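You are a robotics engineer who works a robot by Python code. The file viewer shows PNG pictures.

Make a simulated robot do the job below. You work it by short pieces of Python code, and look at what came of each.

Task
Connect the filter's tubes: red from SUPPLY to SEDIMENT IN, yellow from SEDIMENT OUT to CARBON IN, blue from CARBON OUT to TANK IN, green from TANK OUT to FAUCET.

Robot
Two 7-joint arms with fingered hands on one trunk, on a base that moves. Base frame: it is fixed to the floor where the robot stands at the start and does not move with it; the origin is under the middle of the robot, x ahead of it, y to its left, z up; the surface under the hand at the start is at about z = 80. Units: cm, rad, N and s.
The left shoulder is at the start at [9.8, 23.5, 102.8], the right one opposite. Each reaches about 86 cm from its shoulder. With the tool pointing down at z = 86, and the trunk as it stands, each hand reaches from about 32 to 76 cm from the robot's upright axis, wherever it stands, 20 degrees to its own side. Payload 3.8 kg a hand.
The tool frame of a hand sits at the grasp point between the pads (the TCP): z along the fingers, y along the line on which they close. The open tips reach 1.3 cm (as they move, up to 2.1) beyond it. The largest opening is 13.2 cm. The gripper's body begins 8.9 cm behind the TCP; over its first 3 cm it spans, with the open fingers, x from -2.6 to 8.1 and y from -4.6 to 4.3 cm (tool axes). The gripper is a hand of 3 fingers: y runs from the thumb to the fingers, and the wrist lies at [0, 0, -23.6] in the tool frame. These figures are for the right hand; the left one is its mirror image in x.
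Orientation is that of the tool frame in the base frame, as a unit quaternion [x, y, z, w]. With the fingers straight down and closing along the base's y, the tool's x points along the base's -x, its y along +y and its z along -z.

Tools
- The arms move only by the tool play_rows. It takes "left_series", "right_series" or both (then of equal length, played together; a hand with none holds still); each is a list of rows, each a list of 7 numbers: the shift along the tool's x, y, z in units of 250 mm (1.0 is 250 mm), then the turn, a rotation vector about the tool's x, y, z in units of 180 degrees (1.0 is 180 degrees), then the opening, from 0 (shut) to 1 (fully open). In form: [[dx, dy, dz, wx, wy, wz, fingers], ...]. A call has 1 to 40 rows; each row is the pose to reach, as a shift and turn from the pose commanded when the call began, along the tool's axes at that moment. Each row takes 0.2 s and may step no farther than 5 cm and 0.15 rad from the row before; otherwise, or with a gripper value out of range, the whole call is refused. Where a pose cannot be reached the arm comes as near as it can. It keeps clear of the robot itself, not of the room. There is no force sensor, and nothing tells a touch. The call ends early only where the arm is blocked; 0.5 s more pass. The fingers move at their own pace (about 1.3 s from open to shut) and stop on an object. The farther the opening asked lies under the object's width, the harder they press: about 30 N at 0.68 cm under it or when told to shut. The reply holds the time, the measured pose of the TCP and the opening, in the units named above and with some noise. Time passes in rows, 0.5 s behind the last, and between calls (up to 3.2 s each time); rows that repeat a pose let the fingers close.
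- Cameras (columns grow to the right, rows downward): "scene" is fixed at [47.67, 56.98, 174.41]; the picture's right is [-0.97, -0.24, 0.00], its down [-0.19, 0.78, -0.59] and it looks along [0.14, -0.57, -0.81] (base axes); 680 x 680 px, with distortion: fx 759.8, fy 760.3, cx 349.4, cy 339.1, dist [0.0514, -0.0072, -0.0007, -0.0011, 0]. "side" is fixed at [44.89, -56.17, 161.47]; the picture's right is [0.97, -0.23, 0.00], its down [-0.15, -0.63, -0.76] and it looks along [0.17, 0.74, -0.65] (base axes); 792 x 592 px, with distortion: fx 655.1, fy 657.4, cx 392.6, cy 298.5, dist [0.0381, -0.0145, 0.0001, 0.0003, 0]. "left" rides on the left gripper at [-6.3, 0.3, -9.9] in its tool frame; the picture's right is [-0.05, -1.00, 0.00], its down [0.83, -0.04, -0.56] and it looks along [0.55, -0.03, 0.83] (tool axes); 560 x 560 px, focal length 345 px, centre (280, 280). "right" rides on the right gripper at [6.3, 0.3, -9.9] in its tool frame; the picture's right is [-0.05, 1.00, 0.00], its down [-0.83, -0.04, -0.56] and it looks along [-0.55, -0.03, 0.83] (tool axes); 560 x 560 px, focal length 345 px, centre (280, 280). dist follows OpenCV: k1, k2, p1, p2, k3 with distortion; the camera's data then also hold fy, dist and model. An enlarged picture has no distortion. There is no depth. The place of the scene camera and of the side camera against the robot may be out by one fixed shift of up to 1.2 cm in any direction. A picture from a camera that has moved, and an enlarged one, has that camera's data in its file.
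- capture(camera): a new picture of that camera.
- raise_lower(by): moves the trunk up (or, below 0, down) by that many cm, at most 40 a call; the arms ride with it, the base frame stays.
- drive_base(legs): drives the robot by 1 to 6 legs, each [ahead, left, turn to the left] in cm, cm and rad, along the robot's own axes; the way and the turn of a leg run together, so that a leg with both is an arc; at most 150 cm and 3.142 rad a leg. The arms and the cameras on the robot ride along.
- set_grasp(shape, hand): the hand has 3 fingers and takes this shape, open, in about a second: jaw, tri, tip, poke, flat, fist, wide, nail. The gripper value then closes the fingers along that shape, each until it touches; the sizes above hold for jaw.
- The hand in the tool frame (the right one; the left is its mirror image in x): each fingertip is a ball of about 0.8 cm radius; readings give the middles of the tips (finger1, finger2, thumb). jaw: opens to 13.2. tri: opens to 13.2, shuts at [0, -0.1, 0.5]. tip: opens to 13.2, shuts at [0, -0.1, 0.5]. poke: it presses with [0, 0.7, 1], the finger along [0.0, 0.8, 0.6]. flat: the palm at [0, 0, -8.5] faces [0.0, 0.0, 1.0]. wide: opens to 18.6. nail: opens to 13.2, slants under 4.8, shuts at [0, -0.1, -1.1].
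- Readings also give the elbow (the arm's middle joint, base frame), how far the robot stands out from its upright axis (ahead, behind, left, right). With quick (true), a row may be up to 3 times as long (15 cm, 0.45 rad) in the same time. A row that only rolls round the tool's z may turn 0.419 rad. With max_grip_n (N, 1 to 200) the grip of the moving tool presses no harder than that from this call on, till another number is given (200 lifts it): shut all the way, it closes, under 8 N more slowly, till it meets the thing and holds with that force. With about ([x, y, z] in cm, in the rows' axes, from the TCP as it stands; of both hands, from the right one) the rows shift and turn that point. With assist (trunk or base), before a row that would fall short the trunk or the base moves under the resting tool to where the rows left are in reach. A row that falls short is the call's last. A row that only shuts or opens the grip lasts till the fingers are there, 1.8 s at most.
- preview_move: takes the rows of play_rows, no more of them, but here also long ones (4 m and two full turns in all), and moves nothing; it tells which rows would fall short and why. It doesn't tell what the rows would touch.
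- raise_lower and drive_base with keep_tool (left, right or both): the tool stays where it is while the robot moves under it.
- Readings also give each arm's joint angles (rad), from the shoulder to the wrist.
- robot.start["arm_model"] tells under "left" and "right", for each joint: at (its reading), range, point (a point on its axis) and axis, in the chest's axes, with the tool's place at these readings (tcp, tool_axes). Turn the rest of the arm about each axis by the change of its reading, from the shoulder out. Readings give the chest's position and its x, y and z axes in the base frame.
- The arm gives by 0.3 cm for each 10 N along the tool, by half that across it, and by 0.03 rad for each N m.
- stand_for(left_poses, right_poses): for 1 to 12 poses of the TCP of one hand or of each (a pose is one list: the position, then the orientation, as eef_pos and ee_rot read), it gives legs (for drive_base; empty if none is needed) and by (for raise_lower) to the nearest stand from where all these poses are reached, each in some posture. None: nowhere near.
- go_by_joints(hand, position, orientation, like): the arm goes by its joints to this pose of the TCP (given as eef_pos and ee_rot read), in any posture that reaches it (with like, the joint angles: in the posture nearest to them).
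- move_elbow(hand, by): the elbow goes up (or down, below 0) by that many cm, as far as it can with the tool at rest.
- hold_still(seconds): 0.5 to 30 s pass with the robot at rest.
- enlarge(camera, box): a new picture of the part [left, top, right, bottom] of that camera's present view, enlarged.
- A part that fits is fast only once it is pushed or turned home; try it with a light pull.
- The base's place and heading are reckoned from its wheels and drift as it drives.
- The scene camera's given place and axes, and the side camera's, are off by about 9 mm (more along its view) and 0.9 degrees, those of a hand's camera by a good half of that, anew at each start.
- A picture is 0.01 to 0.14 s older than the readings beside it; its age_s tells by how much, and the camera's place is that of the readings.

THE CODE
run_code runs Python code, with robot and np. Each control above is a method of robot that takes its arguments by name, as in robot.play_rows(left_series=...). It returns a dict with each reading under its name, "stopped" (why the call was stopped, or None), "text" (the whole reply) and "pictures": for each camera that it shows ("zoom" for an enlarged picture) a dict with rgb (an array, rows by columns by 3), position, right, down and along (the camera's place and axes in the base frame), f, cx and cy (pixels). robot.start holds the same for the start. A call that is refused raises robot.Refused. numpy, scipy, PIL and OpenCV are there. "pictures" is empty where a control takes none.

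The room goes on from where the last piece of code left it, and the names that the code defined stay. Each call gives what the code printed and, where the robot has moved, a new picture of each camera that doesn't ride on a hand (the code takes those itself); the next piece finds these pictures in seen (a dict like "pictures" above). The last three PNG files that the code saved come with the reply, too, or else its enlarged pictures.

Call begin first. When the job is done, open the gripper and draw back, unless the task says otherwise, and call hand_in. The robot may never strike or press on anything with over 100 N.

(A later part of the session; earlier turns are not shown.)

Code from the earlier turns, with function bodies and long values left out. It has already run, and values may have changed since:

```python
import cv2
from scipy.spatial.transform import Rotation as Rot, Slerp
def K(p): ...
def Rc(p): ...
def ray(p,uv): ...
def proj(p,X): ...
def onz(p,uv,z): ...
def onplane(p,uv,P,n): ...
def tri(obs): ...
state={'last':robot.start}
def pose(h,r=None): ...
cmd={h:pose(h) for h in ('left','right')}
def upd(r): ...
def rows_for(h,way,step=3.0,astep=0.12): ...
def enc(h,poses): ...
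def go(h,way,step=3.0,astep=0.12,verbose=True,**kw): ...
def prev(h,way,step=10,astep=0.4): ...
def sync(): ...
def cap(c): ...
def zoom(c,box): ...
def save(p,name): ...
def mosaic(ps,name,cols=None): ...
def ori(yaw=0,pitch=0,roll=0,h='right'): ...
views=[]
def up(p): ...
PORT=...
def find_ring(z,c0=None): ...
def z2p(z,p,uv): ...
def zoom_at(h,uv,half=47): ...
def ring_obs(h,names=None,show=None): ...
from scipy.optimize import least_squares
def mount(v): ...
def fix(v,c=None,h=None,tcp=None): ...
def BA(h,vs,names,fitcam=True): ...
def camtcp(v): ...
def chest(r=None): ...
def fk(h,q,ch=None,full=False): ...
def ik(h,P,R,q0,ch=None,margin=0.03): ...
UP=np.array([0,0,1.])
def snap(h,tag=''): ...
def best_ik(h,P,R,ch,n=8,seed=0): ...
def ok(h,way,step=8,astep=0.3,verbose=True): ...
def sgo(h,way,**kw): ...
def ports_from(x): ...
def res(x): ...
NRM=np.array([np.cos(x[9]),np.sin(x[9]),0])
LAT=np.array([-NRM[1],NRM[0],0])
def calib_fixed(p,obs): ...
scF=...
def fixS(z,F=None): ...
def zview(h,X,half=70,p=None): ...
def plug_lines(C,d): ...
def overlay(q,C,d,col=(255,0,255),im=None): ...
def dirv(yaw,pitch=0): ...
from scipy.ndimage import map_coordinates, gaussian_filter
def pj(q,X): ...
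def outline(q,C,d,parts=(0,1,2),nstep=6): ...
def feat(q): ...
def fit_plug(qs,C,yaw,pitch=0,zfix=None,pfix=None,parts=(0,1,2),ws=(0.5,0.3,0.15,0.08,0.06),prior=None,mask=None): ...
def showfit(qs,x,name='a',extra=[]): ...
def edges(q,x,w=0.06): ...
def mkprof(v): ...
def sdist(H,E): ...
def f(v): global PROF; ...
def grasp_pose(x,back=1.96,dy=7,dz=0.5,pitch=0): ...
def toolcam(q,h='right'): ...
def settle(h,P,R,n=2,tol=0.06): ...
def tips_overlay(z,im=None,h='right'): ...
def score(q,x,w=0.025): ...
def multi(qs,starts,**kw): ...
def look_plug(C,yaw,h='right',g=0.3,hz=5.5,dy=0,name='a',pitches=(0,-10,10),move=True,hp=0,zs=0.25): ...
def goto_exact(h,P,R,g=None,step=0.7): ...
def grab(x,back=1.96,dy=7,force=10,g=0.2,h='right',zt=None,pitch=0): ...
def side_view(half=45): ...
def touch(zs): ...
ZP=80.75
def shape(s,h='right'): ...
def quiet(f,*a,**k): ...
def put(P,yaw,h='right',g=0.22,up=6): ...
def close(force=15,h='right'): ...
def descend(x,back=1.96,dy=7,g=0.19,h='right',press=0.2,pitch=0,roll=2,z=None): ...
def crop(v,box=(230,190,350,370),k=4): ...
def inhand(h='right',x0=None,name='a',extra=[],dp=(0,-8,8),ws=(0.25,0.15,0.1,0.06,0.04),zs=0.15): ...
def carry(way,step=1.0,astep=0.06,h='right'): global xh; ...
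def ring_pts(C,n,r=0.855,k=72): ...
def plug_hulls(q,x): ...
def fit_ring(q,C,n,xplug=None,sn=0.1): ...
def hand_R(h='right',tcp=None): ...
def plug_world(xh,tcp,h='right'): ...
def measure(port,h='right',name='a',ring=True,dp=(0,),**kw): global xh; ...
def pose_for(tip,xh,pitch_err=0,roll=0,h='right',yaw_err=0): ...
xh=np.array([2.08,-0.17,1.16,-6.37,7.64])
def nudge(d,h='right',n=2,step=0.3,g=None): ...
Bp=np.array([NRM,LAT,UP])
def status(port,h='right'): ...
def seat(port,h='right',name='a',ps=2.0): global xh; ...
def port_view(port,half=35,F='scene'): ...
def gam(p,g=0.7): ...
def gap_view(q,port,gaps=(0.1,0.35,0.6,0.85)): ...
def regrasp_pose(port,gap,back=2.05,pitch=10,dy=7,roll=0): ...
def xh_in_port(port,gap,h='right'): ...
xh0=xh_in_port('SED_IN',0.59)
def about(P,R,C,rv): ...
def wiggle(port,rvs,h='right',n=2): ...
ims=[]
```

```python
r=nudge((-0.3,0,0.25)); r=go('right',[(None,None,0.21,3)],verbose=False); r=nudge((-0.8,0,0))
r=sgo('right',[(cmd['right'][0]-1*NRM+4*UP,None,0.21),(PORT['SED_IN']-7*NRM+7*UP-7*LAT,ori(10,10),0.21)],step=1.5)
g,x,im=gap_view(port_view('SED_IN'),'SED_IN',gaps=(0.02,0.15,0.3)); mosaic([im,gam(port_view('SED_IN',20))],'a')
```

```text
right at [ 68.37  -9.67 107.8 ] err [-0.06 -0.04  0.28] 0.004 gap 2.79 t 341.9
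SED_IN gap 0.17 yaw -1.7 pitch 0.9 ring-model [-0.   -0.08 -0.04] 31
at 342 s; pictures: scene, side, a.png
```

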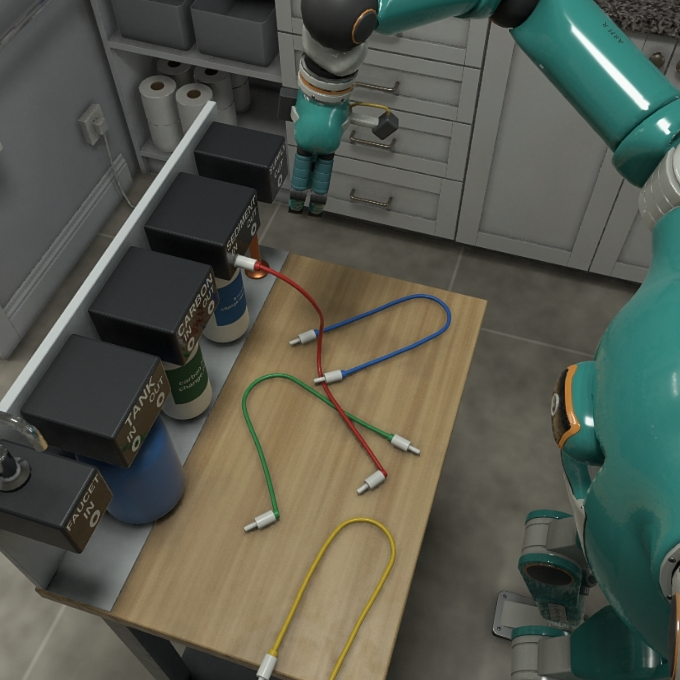

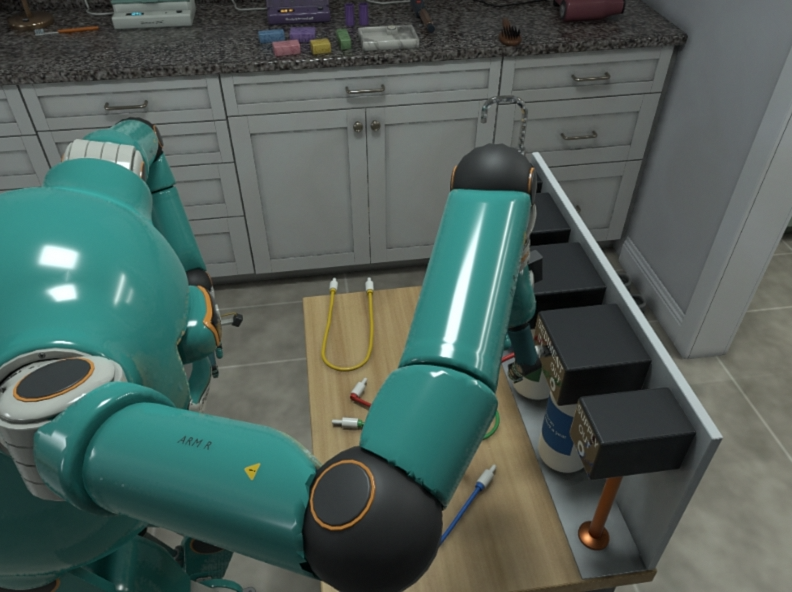

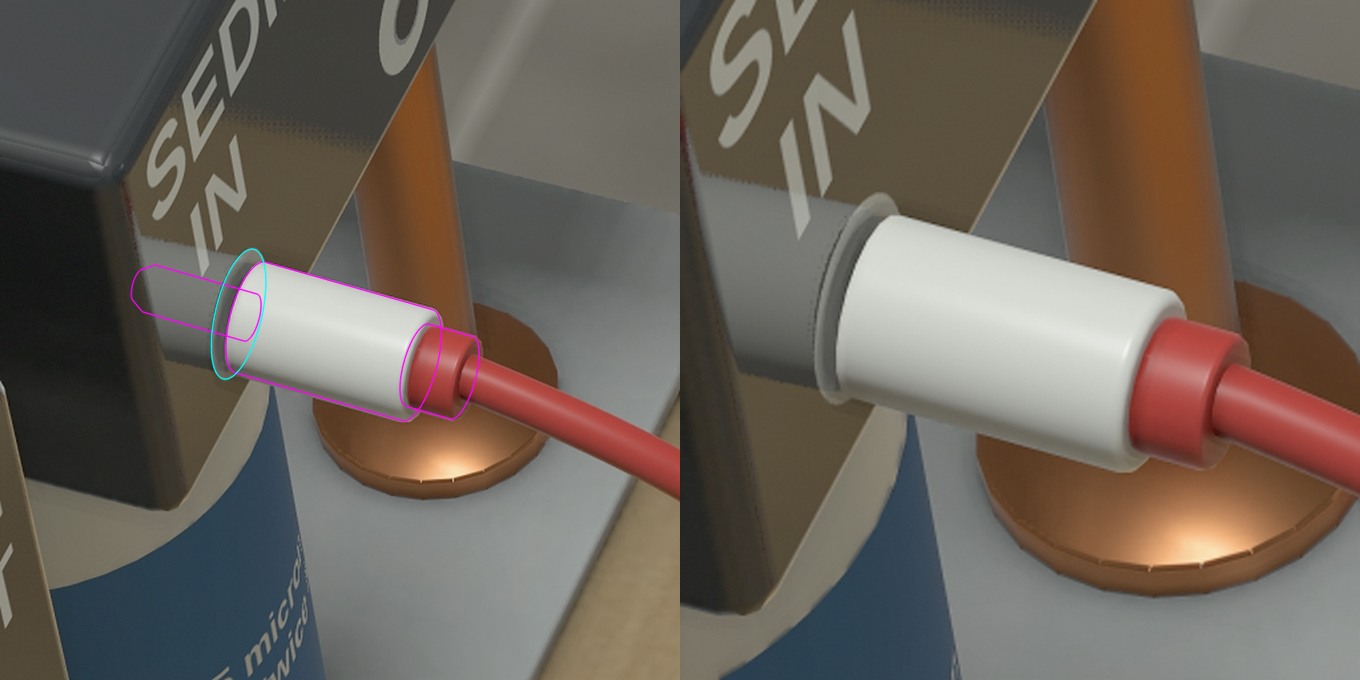

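```python
def fit_ring(q,C,n,xplug=None,sn=0.1,ws=(0.35,0.2,0.1,0.05),sl=None):
    C0=np.array(C,float); C=C0.copy(); g=gaussian_filter(np.log(q['rgb'].astype(float).mean(-1)+6),1.2); H=plug_hulls(q,xplug) if xplug is not None else []
    for w in ws:
        P=ring_pts(C,n); U=pj(q,P); T=np.roll(U,-1,0)-np.roll(U,1,0); N=np.stack([T[:,1],-T[:,0]],1); N/=np.linalg.norm(N,axis=1,keepdims=True); N*=np.sign(((U-U.mean(0))*N).sum(1))[:,None]
        s_=q['f']/np.dot(C-q['position'],q['along']); W=max(3,int(w*s_)); ts=np.arange(-W,W+.1,0.25); pts=U[:,None]+N[:,None]*ts[None,:,None]
        smp=lambda o: map_coordinates(g,[pts[...,1]+o*N[:,None,1],pts[...,0]+o*N[:,None,0]],order=1,mode='nearest')
        gr=smp(-1.5)-smp(1.5)
        for h_ in H: gr[(sdist(h_[:,0].astype(float),pts.reshape(-1,2))<5).reshape(gr.shape)]=0
        k=gr.argmax(1); E=U+N*ts[k][:,None]; keep=gr.max(1)>0.12
        def f(c): return np.r_[((pj(q,P-C+c)-E)*N).sum(1)[keep]/s_/(w/4)]
        def ff(c): e=f(c); return np.r_[np.sign(e)*np.sqrt(np.log1p(e**2)),np.dot(c-C0,n)/sn,(c-C0)/(sl or 5)]
        C=least_squares(ff,C).x
    return C,int(keep.sum()),float(np.median(abs(f(C)))*w/4) if keep.any() else 9
def seat(port,h='right',name=None,ps=2.0):
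    global xh
    p=snap(h); zc=xh0[2]; q0=toolcam(p,h); z=dict(zoom_at(h,pj(q0,(1.6,-0.1,zc))[0],80)); z['h']=h; z['tcp']=p['tcp']; q=toolcam(z,h)
    Rh=hand_R(h,p['tcp']); Ph=Rh.inv().apply(PORT[port]-p['tcp'][0]); nh=Rh.inv().apply(NRM)
    mid=(xh0[:3]-1.5*dirv(xh0[3],xh0[4]))[2]; d0=dirv(xh0[3],xh0[4])
    x=quiet(multi,[q],[xh0+np.r_[a*d0,0,0] for a in (0.1,-0.1,-0.3,-0.5,-0.7)],ws=(0.1,0.06,0.04),mask=lambda P:(P-Ph)@nh<-0.02,prior=lambda y:[np.cross(d0,y[:3]-xh0[:3])[1]/0.01,(y[4]-xh0[4])/(0.15*ps),(y[3]-xh0[3])/0.7])
    xw=plug_world(x,p['tcp'],h); zw=fix(z); C,*inf=fit_ring(zw,PORT[port],NRM,xw,sn=0.02,ws=(0.2,0.1,0.05),sl=0.1)
    e=Bp@(xw[:3]-C); o=ray(zw,pj(zw,xw[:3])[0])[1]; ob=Bp@o; gap=-(e[0]-e[2]*ob[0]/ob[2])
    lag=Bp@(p['tcp'][0]-cmd[h][0])
    print('hand',x,'| front-ring',e,'GAP %.2f'%gap,'| ring-model',Bp@(C-PORT[port]),inf[0],'| lag',lag,'grip',state['last'][h+'_finger_gap'])
    im=overlay(q,x[:3],dirv(x[3],x[4]),im=gam(q)); cv2.polylines(im,[np.round(pj(zw,ring_pts(C,NRM))*16).astype(np.int32)],True,(0,255,255),1,cv2.LINE_AA,4)
    xh=x; state['gap']=gap; state['lag']=lag
    if name: mosaic([im,p],name,2)
    return im
def regrasp(port,gap,back=2.1,pitch=10,dy=7,roll=0,force=30,g=0.21,h='right',high=True):
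    global xh0,xh
    P,R=regrasp_pose(port,gap,back,pitch,dy,roll)
    if high: sgo(h,[(P+4*UP-0.5*NRM,R,g)],step=2.0,verbose=False)
    sgo(h,[(P,R,g,3)],step=0.8,verbose=False)
    v=snap(h); z=fix(zview(h,PORT[port]-1.2*NRM,60,v)); g_,x,im=gap_view(z,port,gaps=(max(0,gap-0.15),gap,gap+0.15))
    e=(x[:3]-(PORT[port]-gap*NRM))+(P-v['tcp'][0]); e-=0.06*UP; print('correct',Bp@e)
    if np.linalg.norm(e)<0.6: go(h,[(cmd[h][0]+e,None,None,2)],verbose=False)
    close(force); xh0=xh_in_port(port,g_); xh0[1]=-0.13 if abs(xh0[1]+0.13)>0.15 else xh0[1]; xh=xh0; print('xh0',xh0)
regrasp('SED_IN',0.17)
ims=[seat('SED_IN')]
for i in range(4):
    r=nudge((0.2,0,0)); ims.append(seat('SED_IN'))
    if state['lag'][0]<-0.8: break
r=nudge((-0.15,0,0)); r=wiggle('SED_IN',[(NRM,5),(NRM,-5)]); ims.append(seat('SED_IN'))
mosaic(ims[:1]+ims[-3:],'a',2)
```

```text
SED_IN gap 0.16 yaw 0.4 pitch 1.5 ring-model [-0.   -0.11 -0.03] 36
correct [ 0.16  0.01 -0.16]
right at [ 73.83  -3.13 100.88] err [-0.02 -0.05  0.11] 0.004 gap 0.86 t 348.2
[[1.25, 1.11, 0.53], [-1.19, 1.15, 0.54], [0.03, -1.29, 0.39]]
xh0 [ 1.94 -0.23 -0.65 -7.15 -9.72]
hand [ 2.05 -0.26 -0.68 -7.46 -9.88] | front-ring [-0.05  0.03 -0.07] GAP 0.12 | ring-model [-0.   -0.04  0.06] 36 | lag [-0.01 -0.03  0.06] grip 0.86
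hand [ 2.05 -0.26 -0.67 -7.84 -9.62] | front-ring [-0.    0.02 -0.05] GAP 0.06 | ring-model [ 0.   -0.15  0.1 ] 36 | lag [-0.16 -0.13  0.12] grip 0.86
hand [ 2.   -0.25 -0.67 -7.85 -9.82] | front-ring [-0.03  0.03 -0.07] GAP 0.10 | ring-model [ 0.01 -0.13  0.09] 35 | lag [-0.34 -0.11  0.11] grip 0.86
hand [  2.02  -0.26  -0.68  -7.99 -10.1 ] | front-ring [-0.08  0.03 -0.02] GAP 0.10 | ring-model [-0.01 -0.05  0.06] 36 | lag [-0.62 -0.02  0.12] grip 0.86
hand [ 1.99 -0.27 -0.66 -8.41 -9.74] | front-ring [ 0.03  0.02 -0.02] GAP -0.00 | ring-model [ 0.   -0.11  0.07] 35 | lag [-0.68 -0.09  0.13] grip 0.86
hand [ 1.97 -0.25 -0.66 -8.1  -9.73] | front-ring [-0.02  0.01  0.03] GAP -0.01 | ring-model [-0.01 -0.07  0.06] 34 | lag [-0.56 -0.08  0.15] grip 0.86
at 354 s; pictures: scene, side, a.png
```

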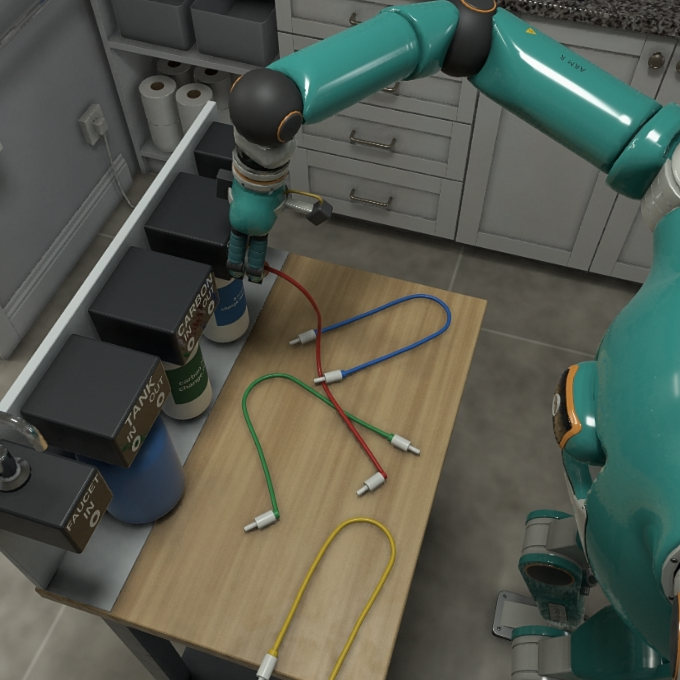

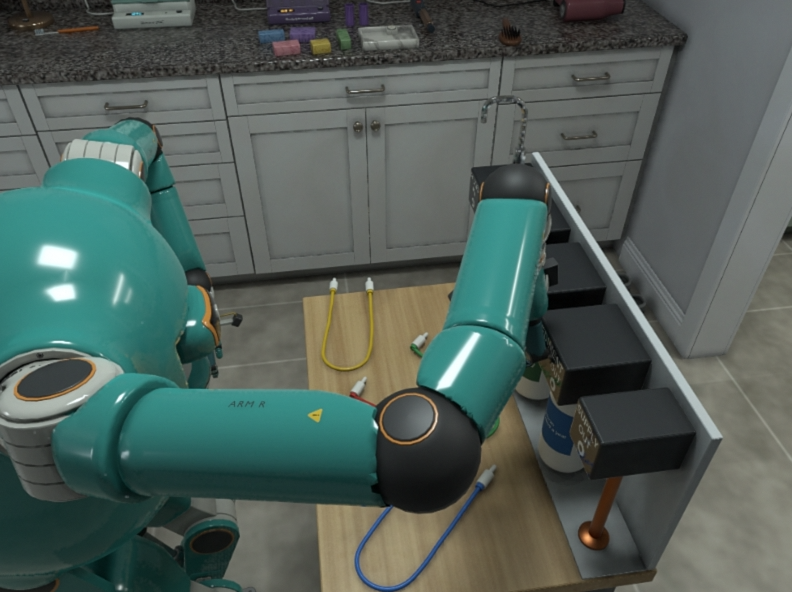

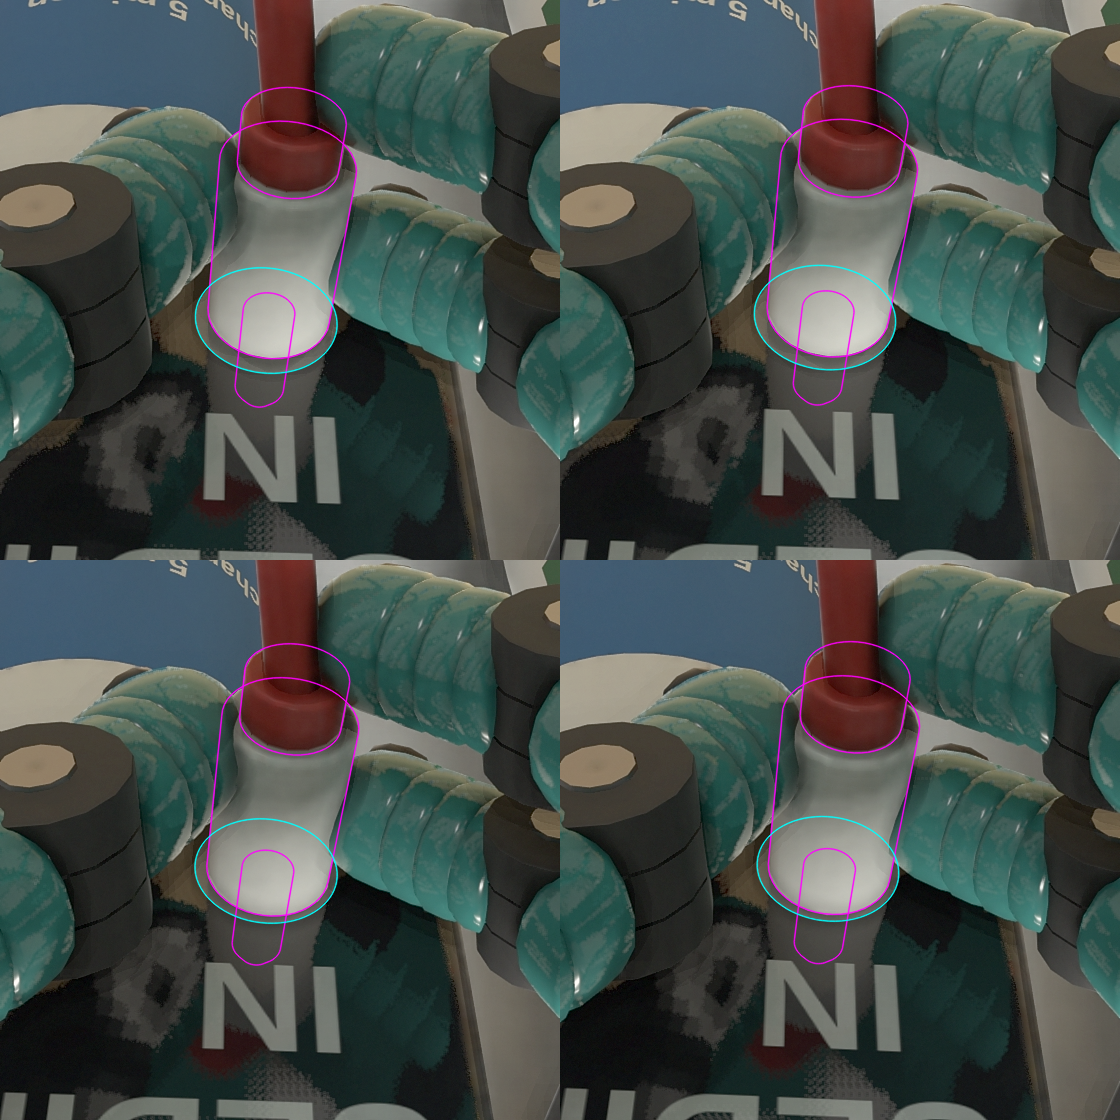

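```python
r=nudge((-0.52,0,0)); seat('SED_IN')
r=nudge((-0.2,0,0)); seat('SED_IN')
r=nudge((0.2,0,0))
def release(port,h='right',g=0.21,lat=-7):
    go(h,[(None,None,g,3)],verbose=False); nudge((-0.8,0,0))
    sgo(h,[(cmd[h][0]-0.5*NRM+4.5*UP,None,g),(PORT[port]-8*NRM+8*UP+lat*LAT,ori(5,10),g)],step=1.5)
release('SED_IN')
g,x,im=gap_view(port_view('SED_IN'),'SED_IN',gaps=(0.02,0.15,0.3)); mosaic([im,gam(port_view('SED_IN',20))],'a')
save(zoom('scene',[280,340,460,520]),'b')
```

```text
hand [ 2.01 -0.25 -0.67 -8.05 -9.69] | front-ring [-0.01  0.02  0.02] GAP -0.02 | ring-model [-0.   -0.07  0.02] 34 | lag [-0.06 -0.08  0.09] grip 0.86
hand [ 2.08 -0.26 -0.68 -7.92 -9.72] | front-ring [0.06 0.01 0.01] GAP -0.07 | ring-model [-0.   -0.02 -0.  ] 34 | lag [ 0.13 -0.02  0.05] grip 0.86
right at [ 67.34  -9.51 108.82] err [-0.09  0.03  0.3 ] 0.006 gap 2.79 t 361.1
SED_IN gap 0.07 yaw -1.3 pitch 0.0 ring-model [-0.   -0.09 -0.04] 35
at 361 s; pictures: scene, side, a.png, b.png
```

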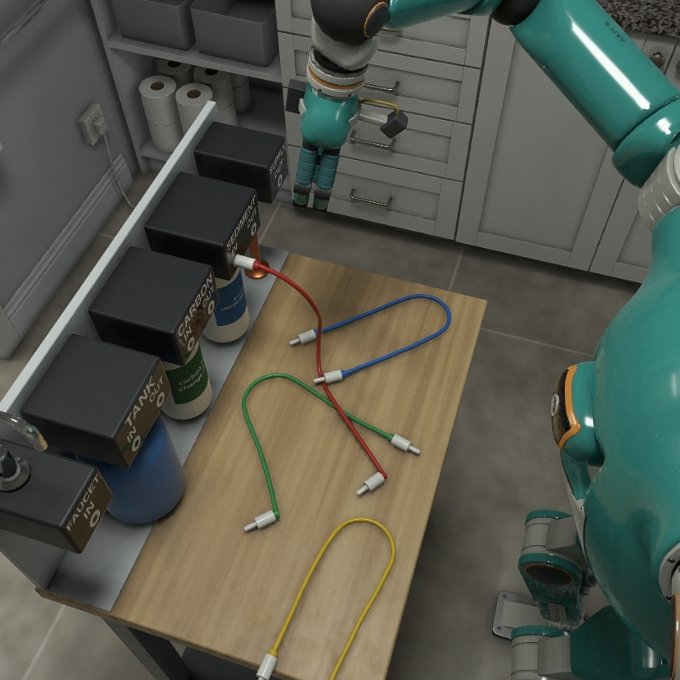

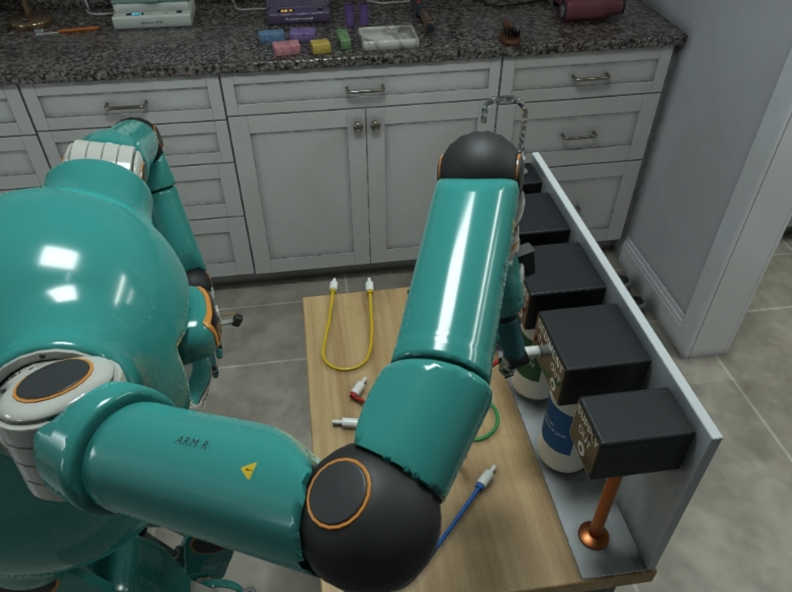

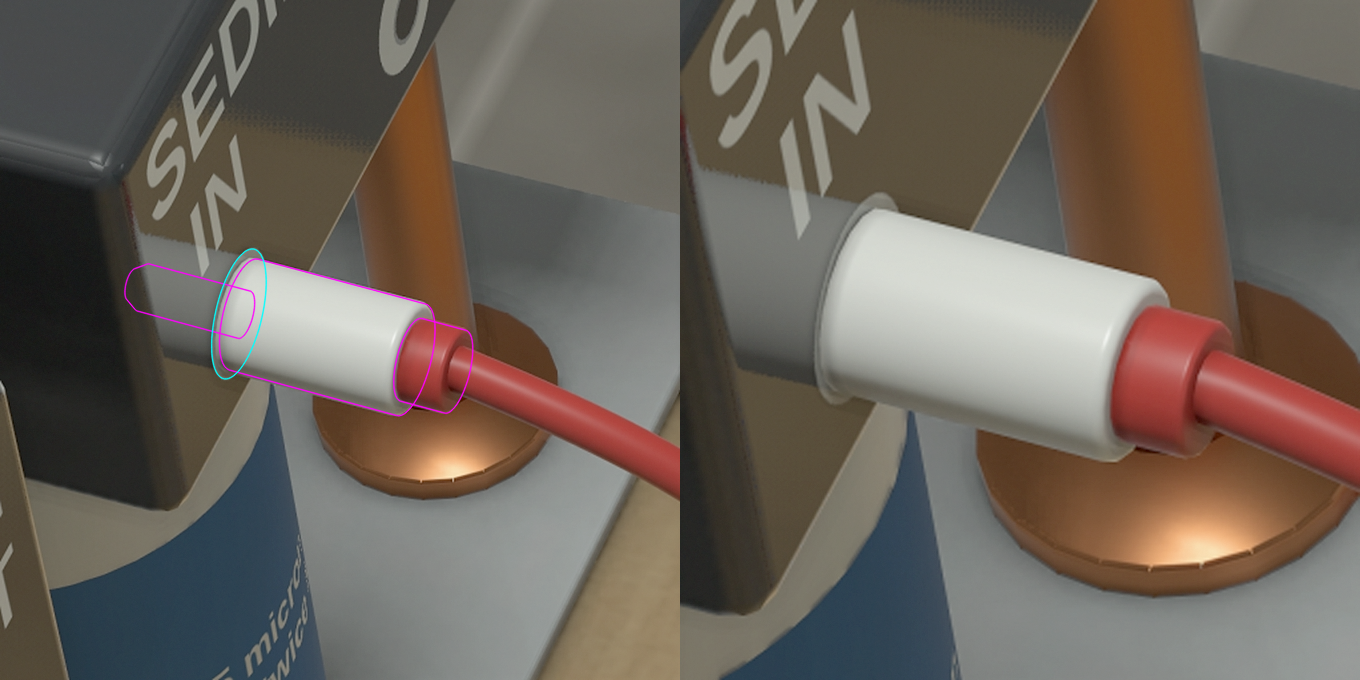

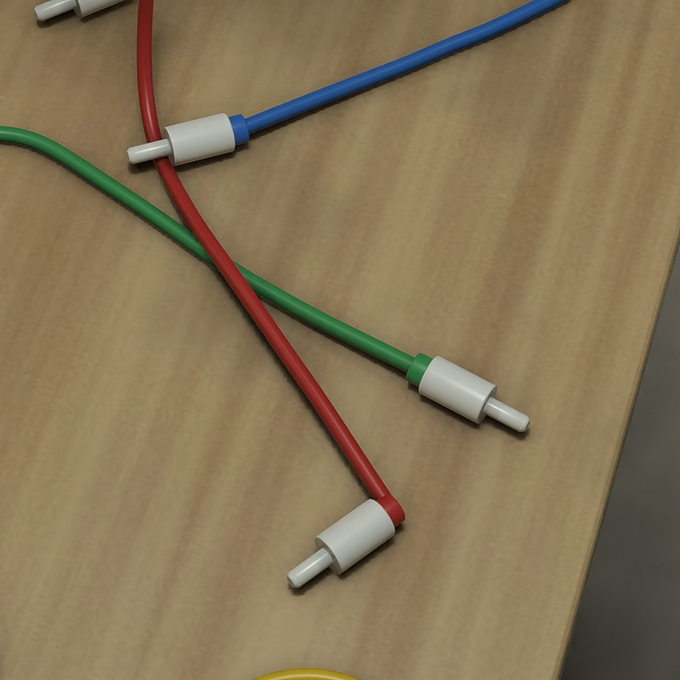

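```python
A,B=onz(scF,(382,477),ZP),onz(scF,(357,494),ZP); yaw=np.degrees(np.arctan2(*(B-A)[1::-1])); print(A,B,yaw)
r=sgo('right',[((58,-8,106),ori(20,5),0.3),((53,8,96),ori(55),0.3)],verbose=False)
shape('nail'); r=go('right',[(None,None,0.3)],verbose=False)
x=look_plug(B-1.58*dirv(yaw),yaw,dy=7,pitches=(0,),hz=4.5); print(state['last']['right_joint angles'])
```

```text
[53.64 12.24 80.75] [56.31 15.28 80.75] 48.80664873932405
0.46 [55.4  13.82 80.82 50.69  0.2 ]
0.46 [55.4  13.82 80.82 50.69  0.18]
0.46 [55.4  13.82 80.82 50.69  0.21]
[1.824, 0.571, -1.349, 1.951, 1.494, -1.51, -0.78]
at 369 s; pictures: scene, side, a.png
```

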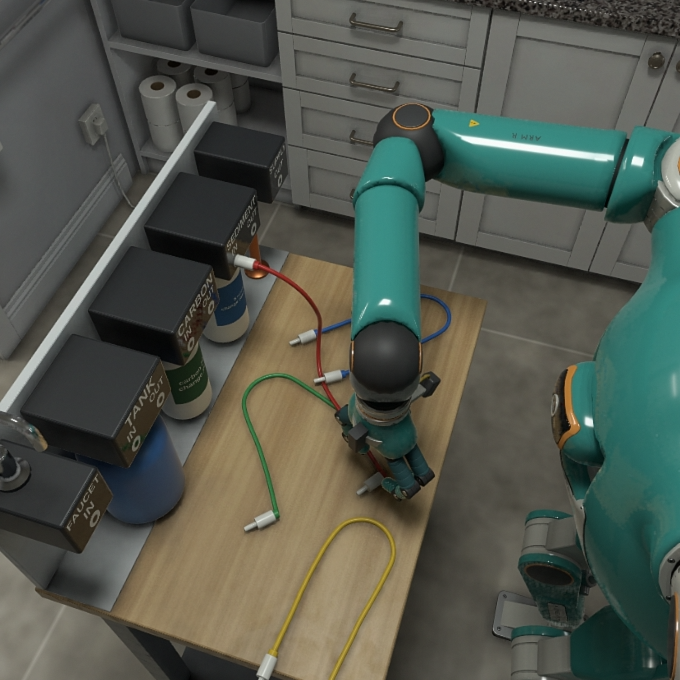

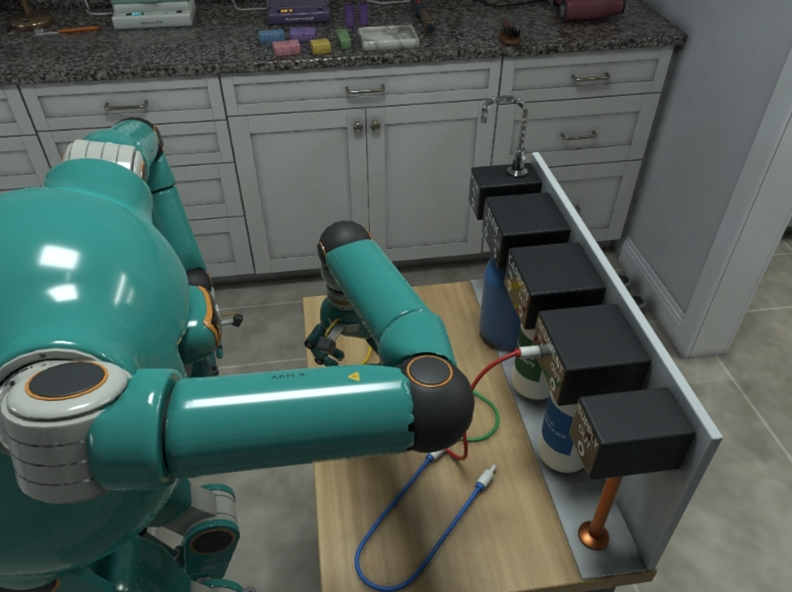

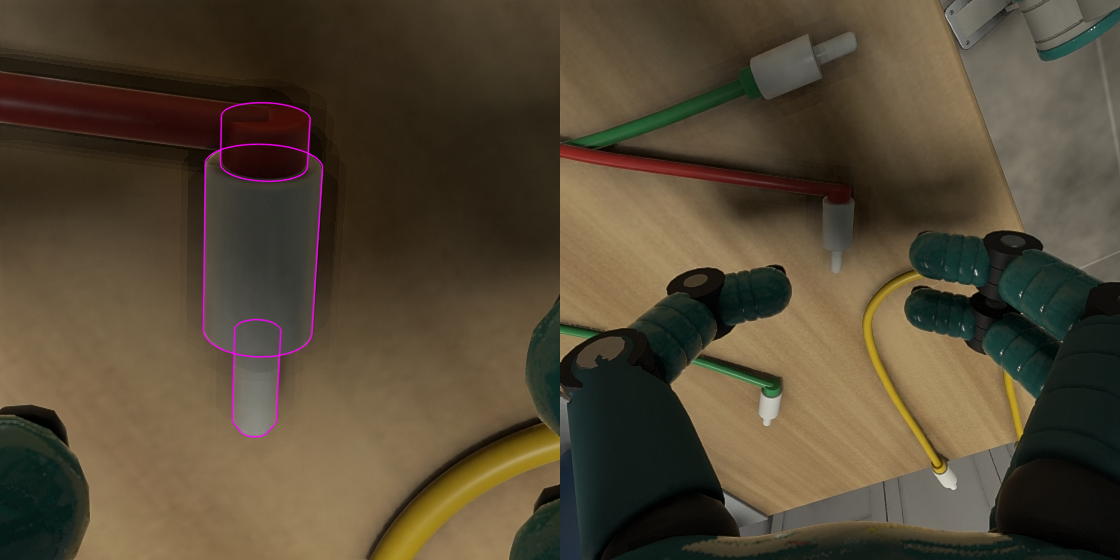

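```python
r=descend(x,back=1.88,g=0.19,press=0.2,roll=0)
r=close(15)
r=go('right',[(cmd['right'][0]+[0,0,2.4],None,0.0)],step=0.6)
r=go('right',[(None,None,0.0,3)],max_grip_n=25); print(r['right_fingertips'])
xh=inhand(name='b')
carry([((53.5,10,88),ori(58)),((54,6,93),ori(52))])
```

```text
right at [54.24 12.58 79.74] err [-0.13  0.14  0.48] 0.002 gap 2.48 t 371.5
aim [54.22 12.36 79.6 ]
right at [54.3  12.46 79.66] err [-0.07  0.02  0.4 ] 0.002 gap 1.23 t 373.5
[[1.23, 1.34, -1.2], [-1.22, 1.35, -1.18], [-0.04, -1.28, -1.48]]
right at [54.21 12.35 81.76] err [-0.16 -0.09  0.1 ] 0.002 gap 1.13 t 374.8
right at [54.21 12.35 81.77] err [-0.16 -0.09  0.11] 0.002 gap 0.94 t 375.5
[[1.23, 1.2, -1.21], [-1.19, 1.31, -1.08], [0.02, -1.21, -1.28]]
0.362 [ 2.55 -0.06  0.28 -3.73  3.03]
0.349 [  2.12  -0.05   0.59  -3.16 -10.53]
0.349 [  2.11  -0.05   0.59  -3.16 -10.67]
[53.5 10.  88. ] plug [ 2.21 -0.07  0.66 -3.39 -2.83] gap 0.89 [ 1.2  -1.21  1.31 -1.08 -1.21 -1.28]
[54  6 93] plug [ 1.74 -0.06  1.03 -3.44  0.38] gap 0.89 [ 1.2  -1.21  1.31 -1.08 -1.21 -1.28]
at 380 s; pictures: scene, side, b.png, a.png
```

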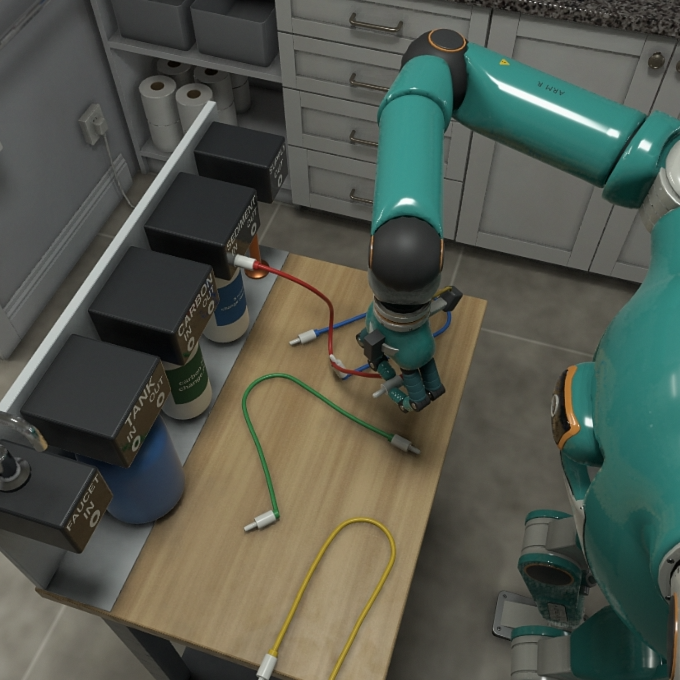

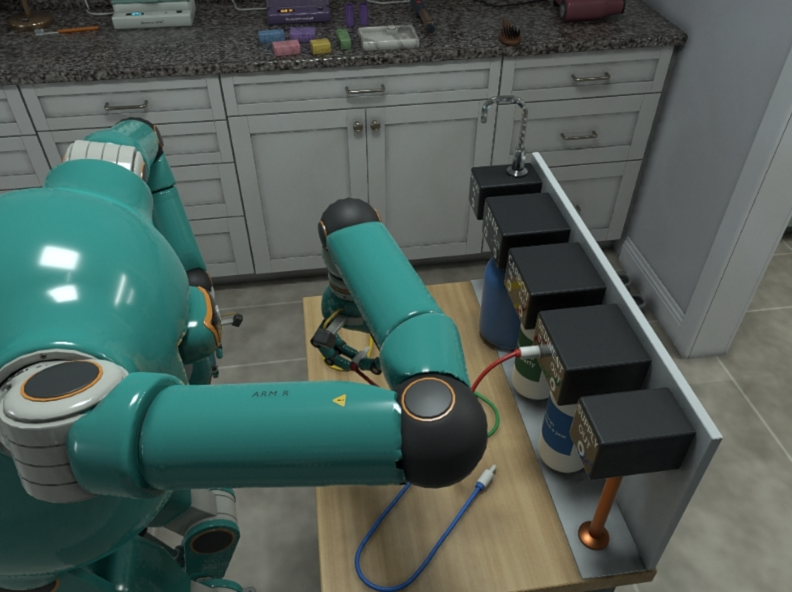

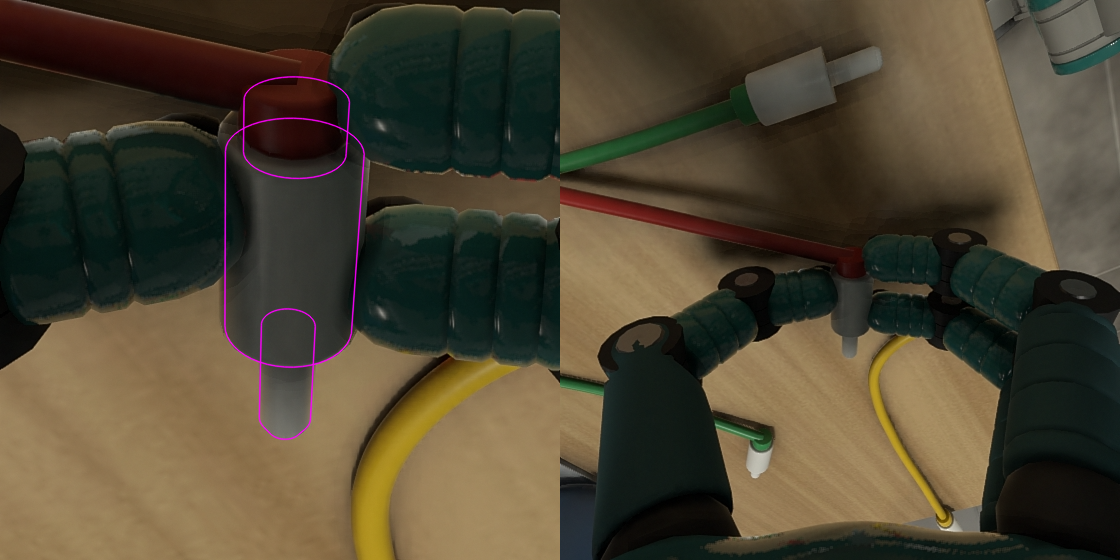

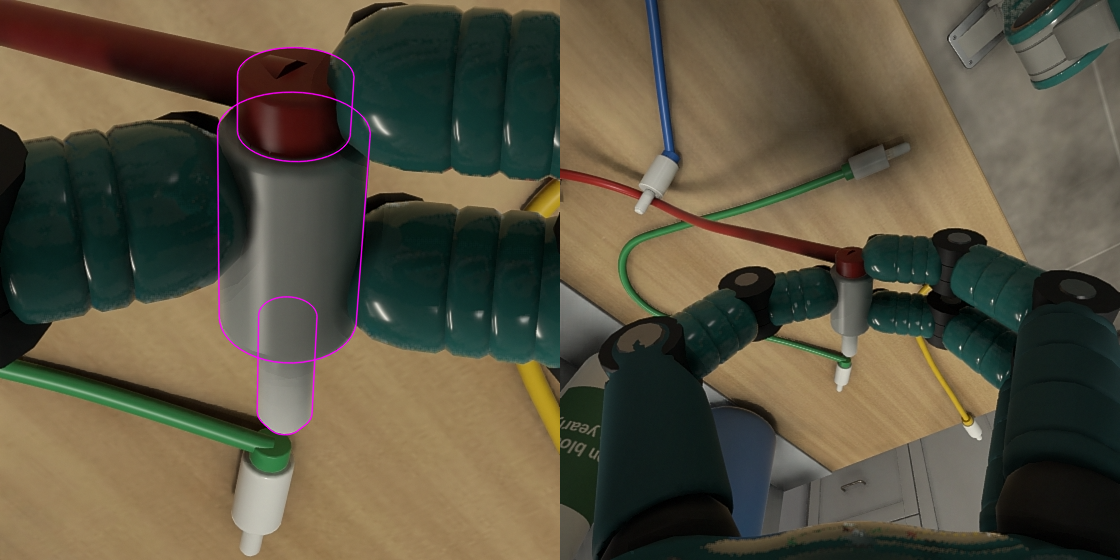

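```python
import functools
_inhand=inhand
def inhand(h='right',**k):
    k.setdefault('zs',0.05); return _inhand(h,**k)
carry([((55,0,98),ori(42)),((58,-8,101),ori(28))])
save(zoom('scene',[220,220,420,420]),'b')
```

```text
[55  0 98] plug [ 1.73 -0.06  1.05 -3.53 -0.12] gap 0.89 [ 1.2  -1.21  1.31 -1.08 -1.21 -1.28]
[ 58  -8 101] plug [ 1.74 -0.05  1.04 -3.48  0.08] gap 0.89 [ 1.2  -1.21  1.31 -1.08 -1.21 -1.28]
at 386 s; pictures: scene, side, a.png, b.png
```

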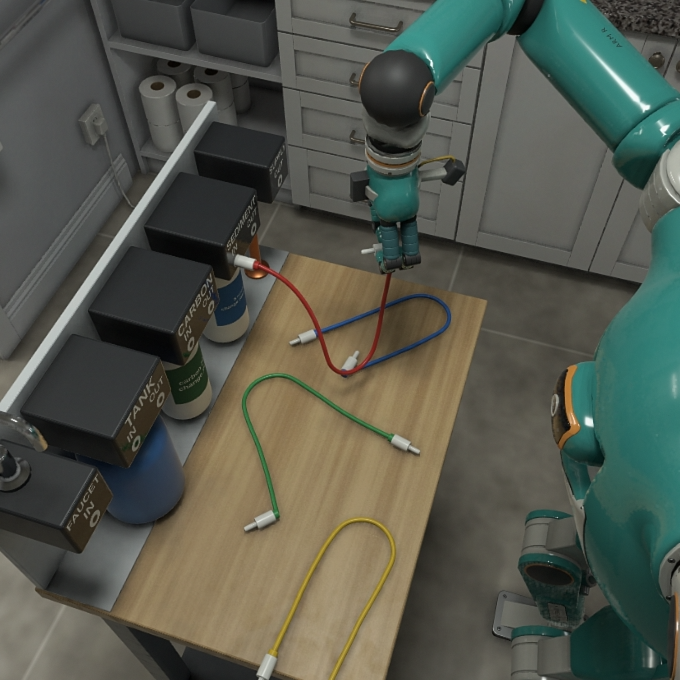

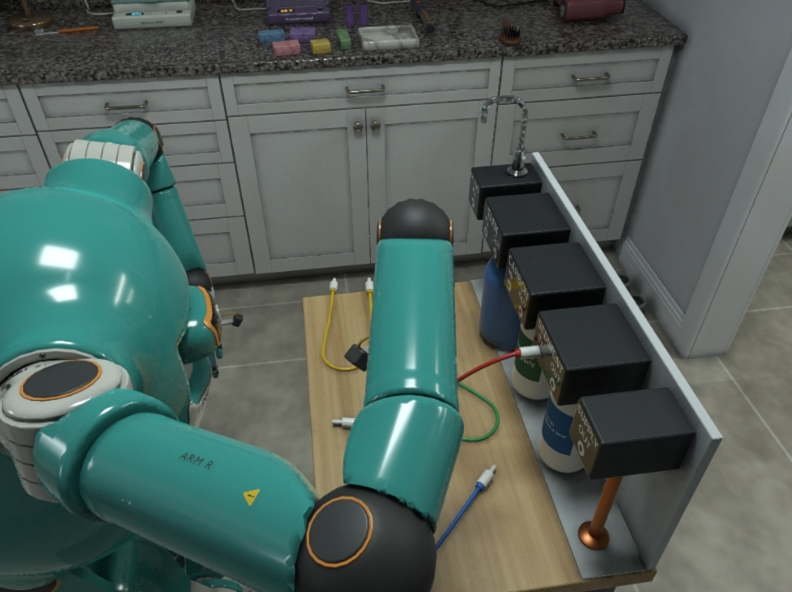

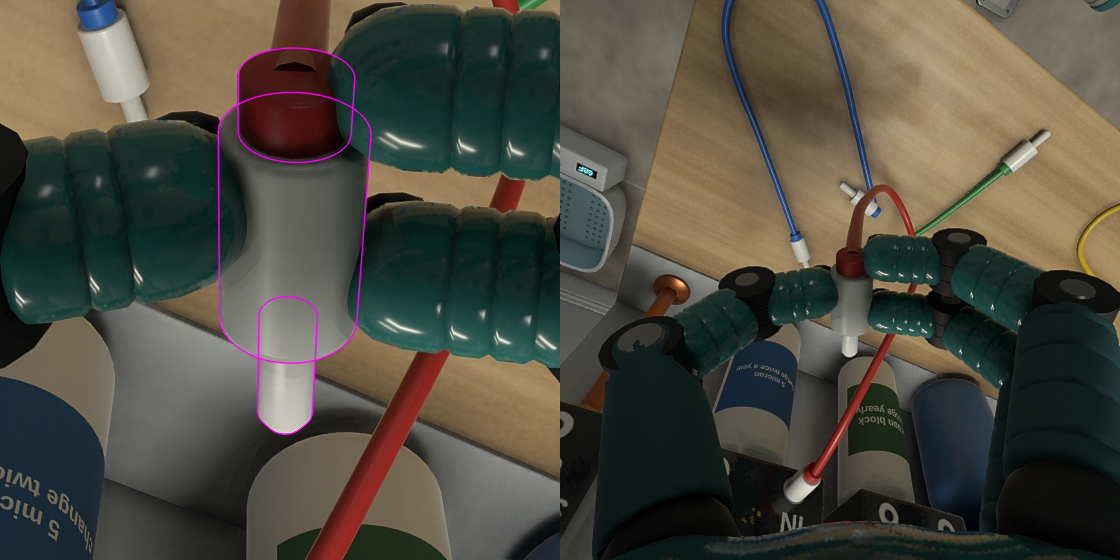

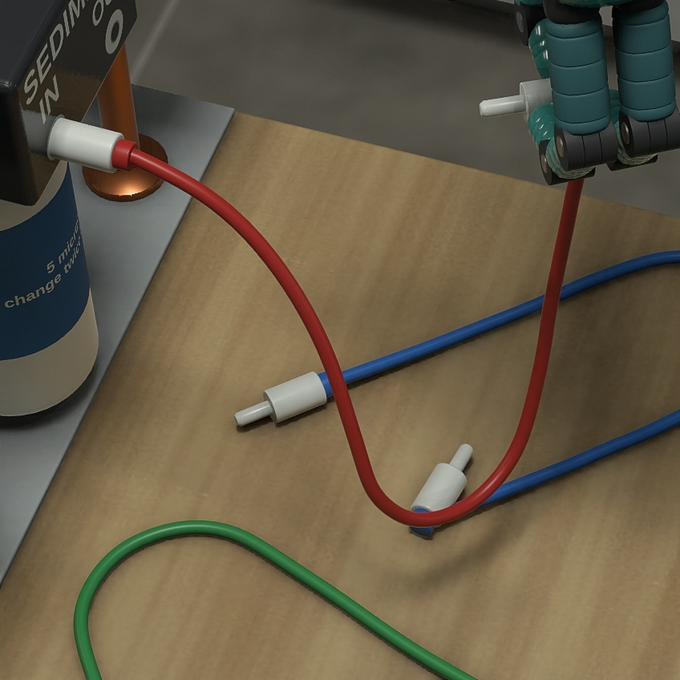

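```python
carry([((63,-15,100.5),ori(12))])
def approach(port,pitch_err=0,roll=0,h='right',dist=0.75):
    P,R=pose_for(PORT[port]-3.0*NRM,xh,pitch_err=pitch_err,roll=roll,h=h)
    sgo(h,[(P,R,0.0,3)],step=1.0,astep=0.06,verbose=False)
    lag=snap(h)['tcp'][0]-P
    P,R=pose_for(PORT[port]-dist*NRM,xh,pitch_err=pitch_err,roll=roll,h=h)
    sgo(h,[(P-lag,R,0.0,3)],step=0.6,verbose=False)
    state['lag0']=Bp@(snap(h)['tcp'][0]-cmd[h][0])
    return measure(port,h,dp=(0,-4))
e,C,xw=approach('SUP')
```

```text
[ 63.  -15.  100.5] plug [ 1.74 -0.05  1.04 -3.38  0.17] gap 0.89 [ 1.2  -1.21  1.31 -1.08 -1.21 -1.28]
in hand [ 1.74 -0.05  1.04 -3.22  0.32] | axis err yaw 0.5 pitch -0.1 | tip-port (in,left,up) [-0.84 -0.01  0.1 ] | ring-model [ 0.16 -0.05 -0.01] [62, 0.003492389442556101]
at 391 s; pictures: scene, side, a.png
```

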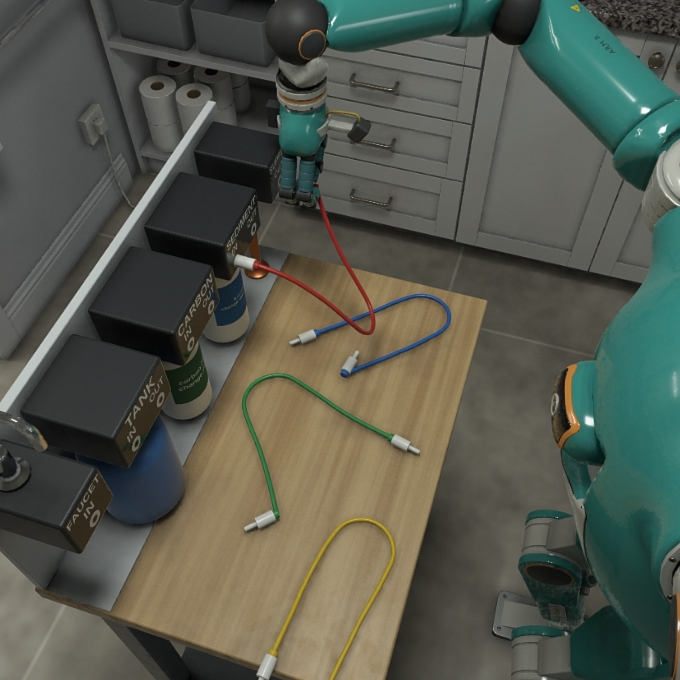

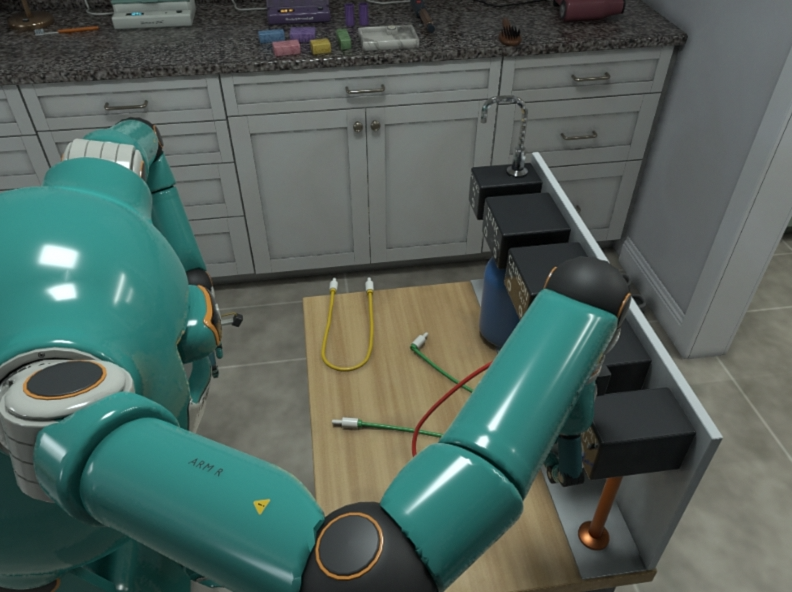

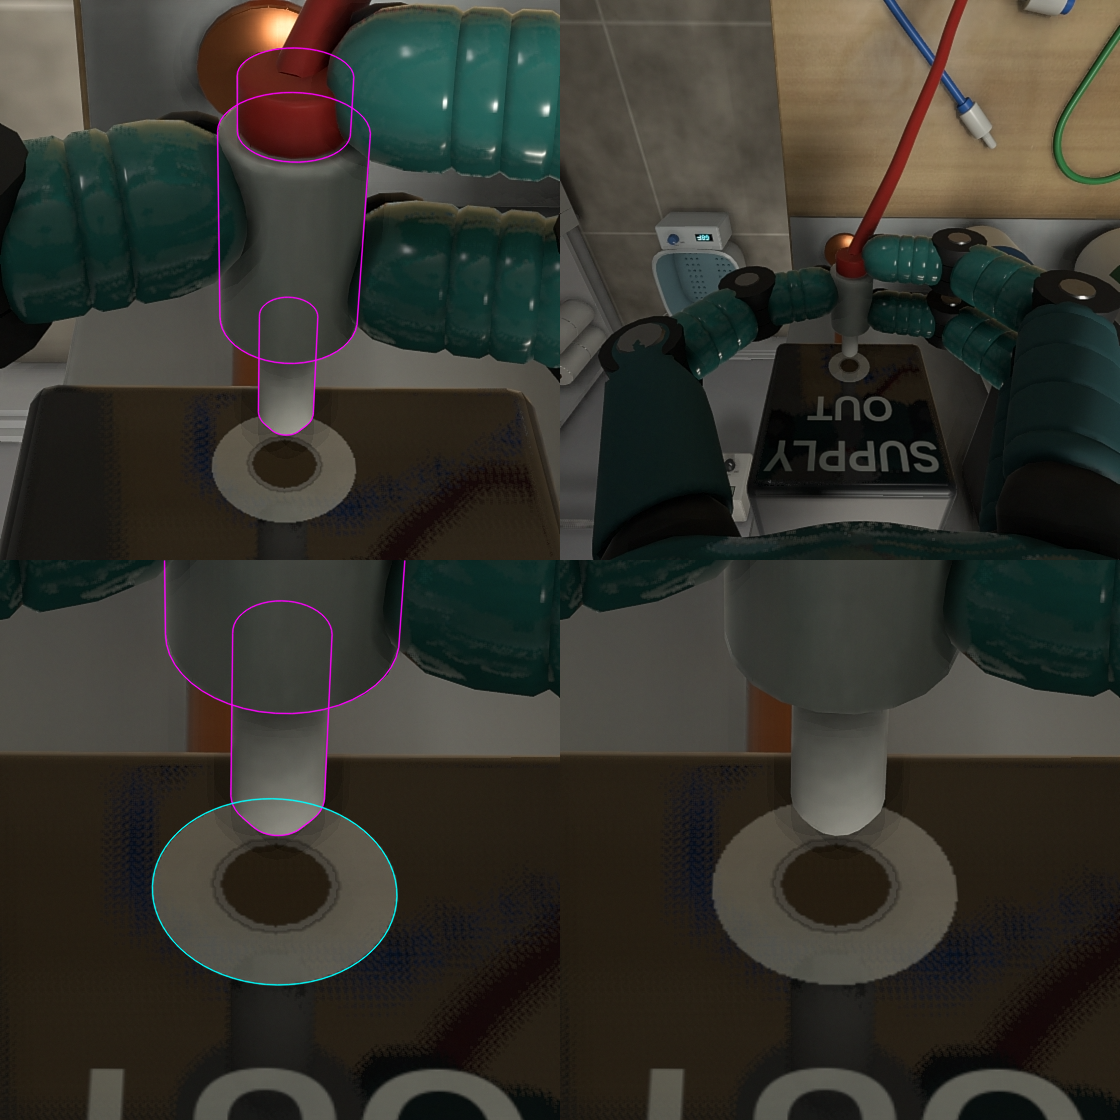

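```python
PORT['SUP']=PORT['SUP']+0.6*(C-PORT['SUP'])
def push(port,stop_gap,maxlag=0.72,n=10,twist=5,step=0.25,h='right'):
    ims=[]
    for i in range(n):
        rel=state['lag'][0]-state['lag0'][0]
        d=min(step,maxlag+rel) 
        if d>0.04: nudge((d,0,0),h)
        if rel<-0.42 and twist: wiggle(port,[(NRM,twist),(NRM,-twist)],h)
        ims.append(seat(port,h))
        slip=np.linalg.norm(xh[:3]-xh0[:3])
        if state['gap']<stop_gap or slip>0.35: break
    return ims
xh0=xh.copy()
r=nudge((0.5,-e[1],-e[2])); ims=[gam(status('SUP'))]
r=nudge((0.45,0,0)); ims.append(gam(status('SUP')))
r=nudge((0.3,0,0)); ims.append(seat('SUP')); print(state['lag0'])
mosaic(ims,'a',3)
```

```text
tip (if no slip) [-0.32 -0.01 -0.08] lag [-0.08 -0.06  0.13] gap 0.88
tip (if no slip) [ 0.09  0.   -0.13] lag [-0.12 -0.05  0.08] gap 0.88
hand [ 1.71 -0.07  1.05 -3.85  0.61] | front-ring [-1.25  0.01  0.07] GAP 1.20 | ring-model [ 0.   -0.07 -0.11] 57 | lag [-0.16 -0.07  0.16] grip 0.88
[-0.04 -0.07  0.21]
at 394 s; pictures: scene, side, a.png
```

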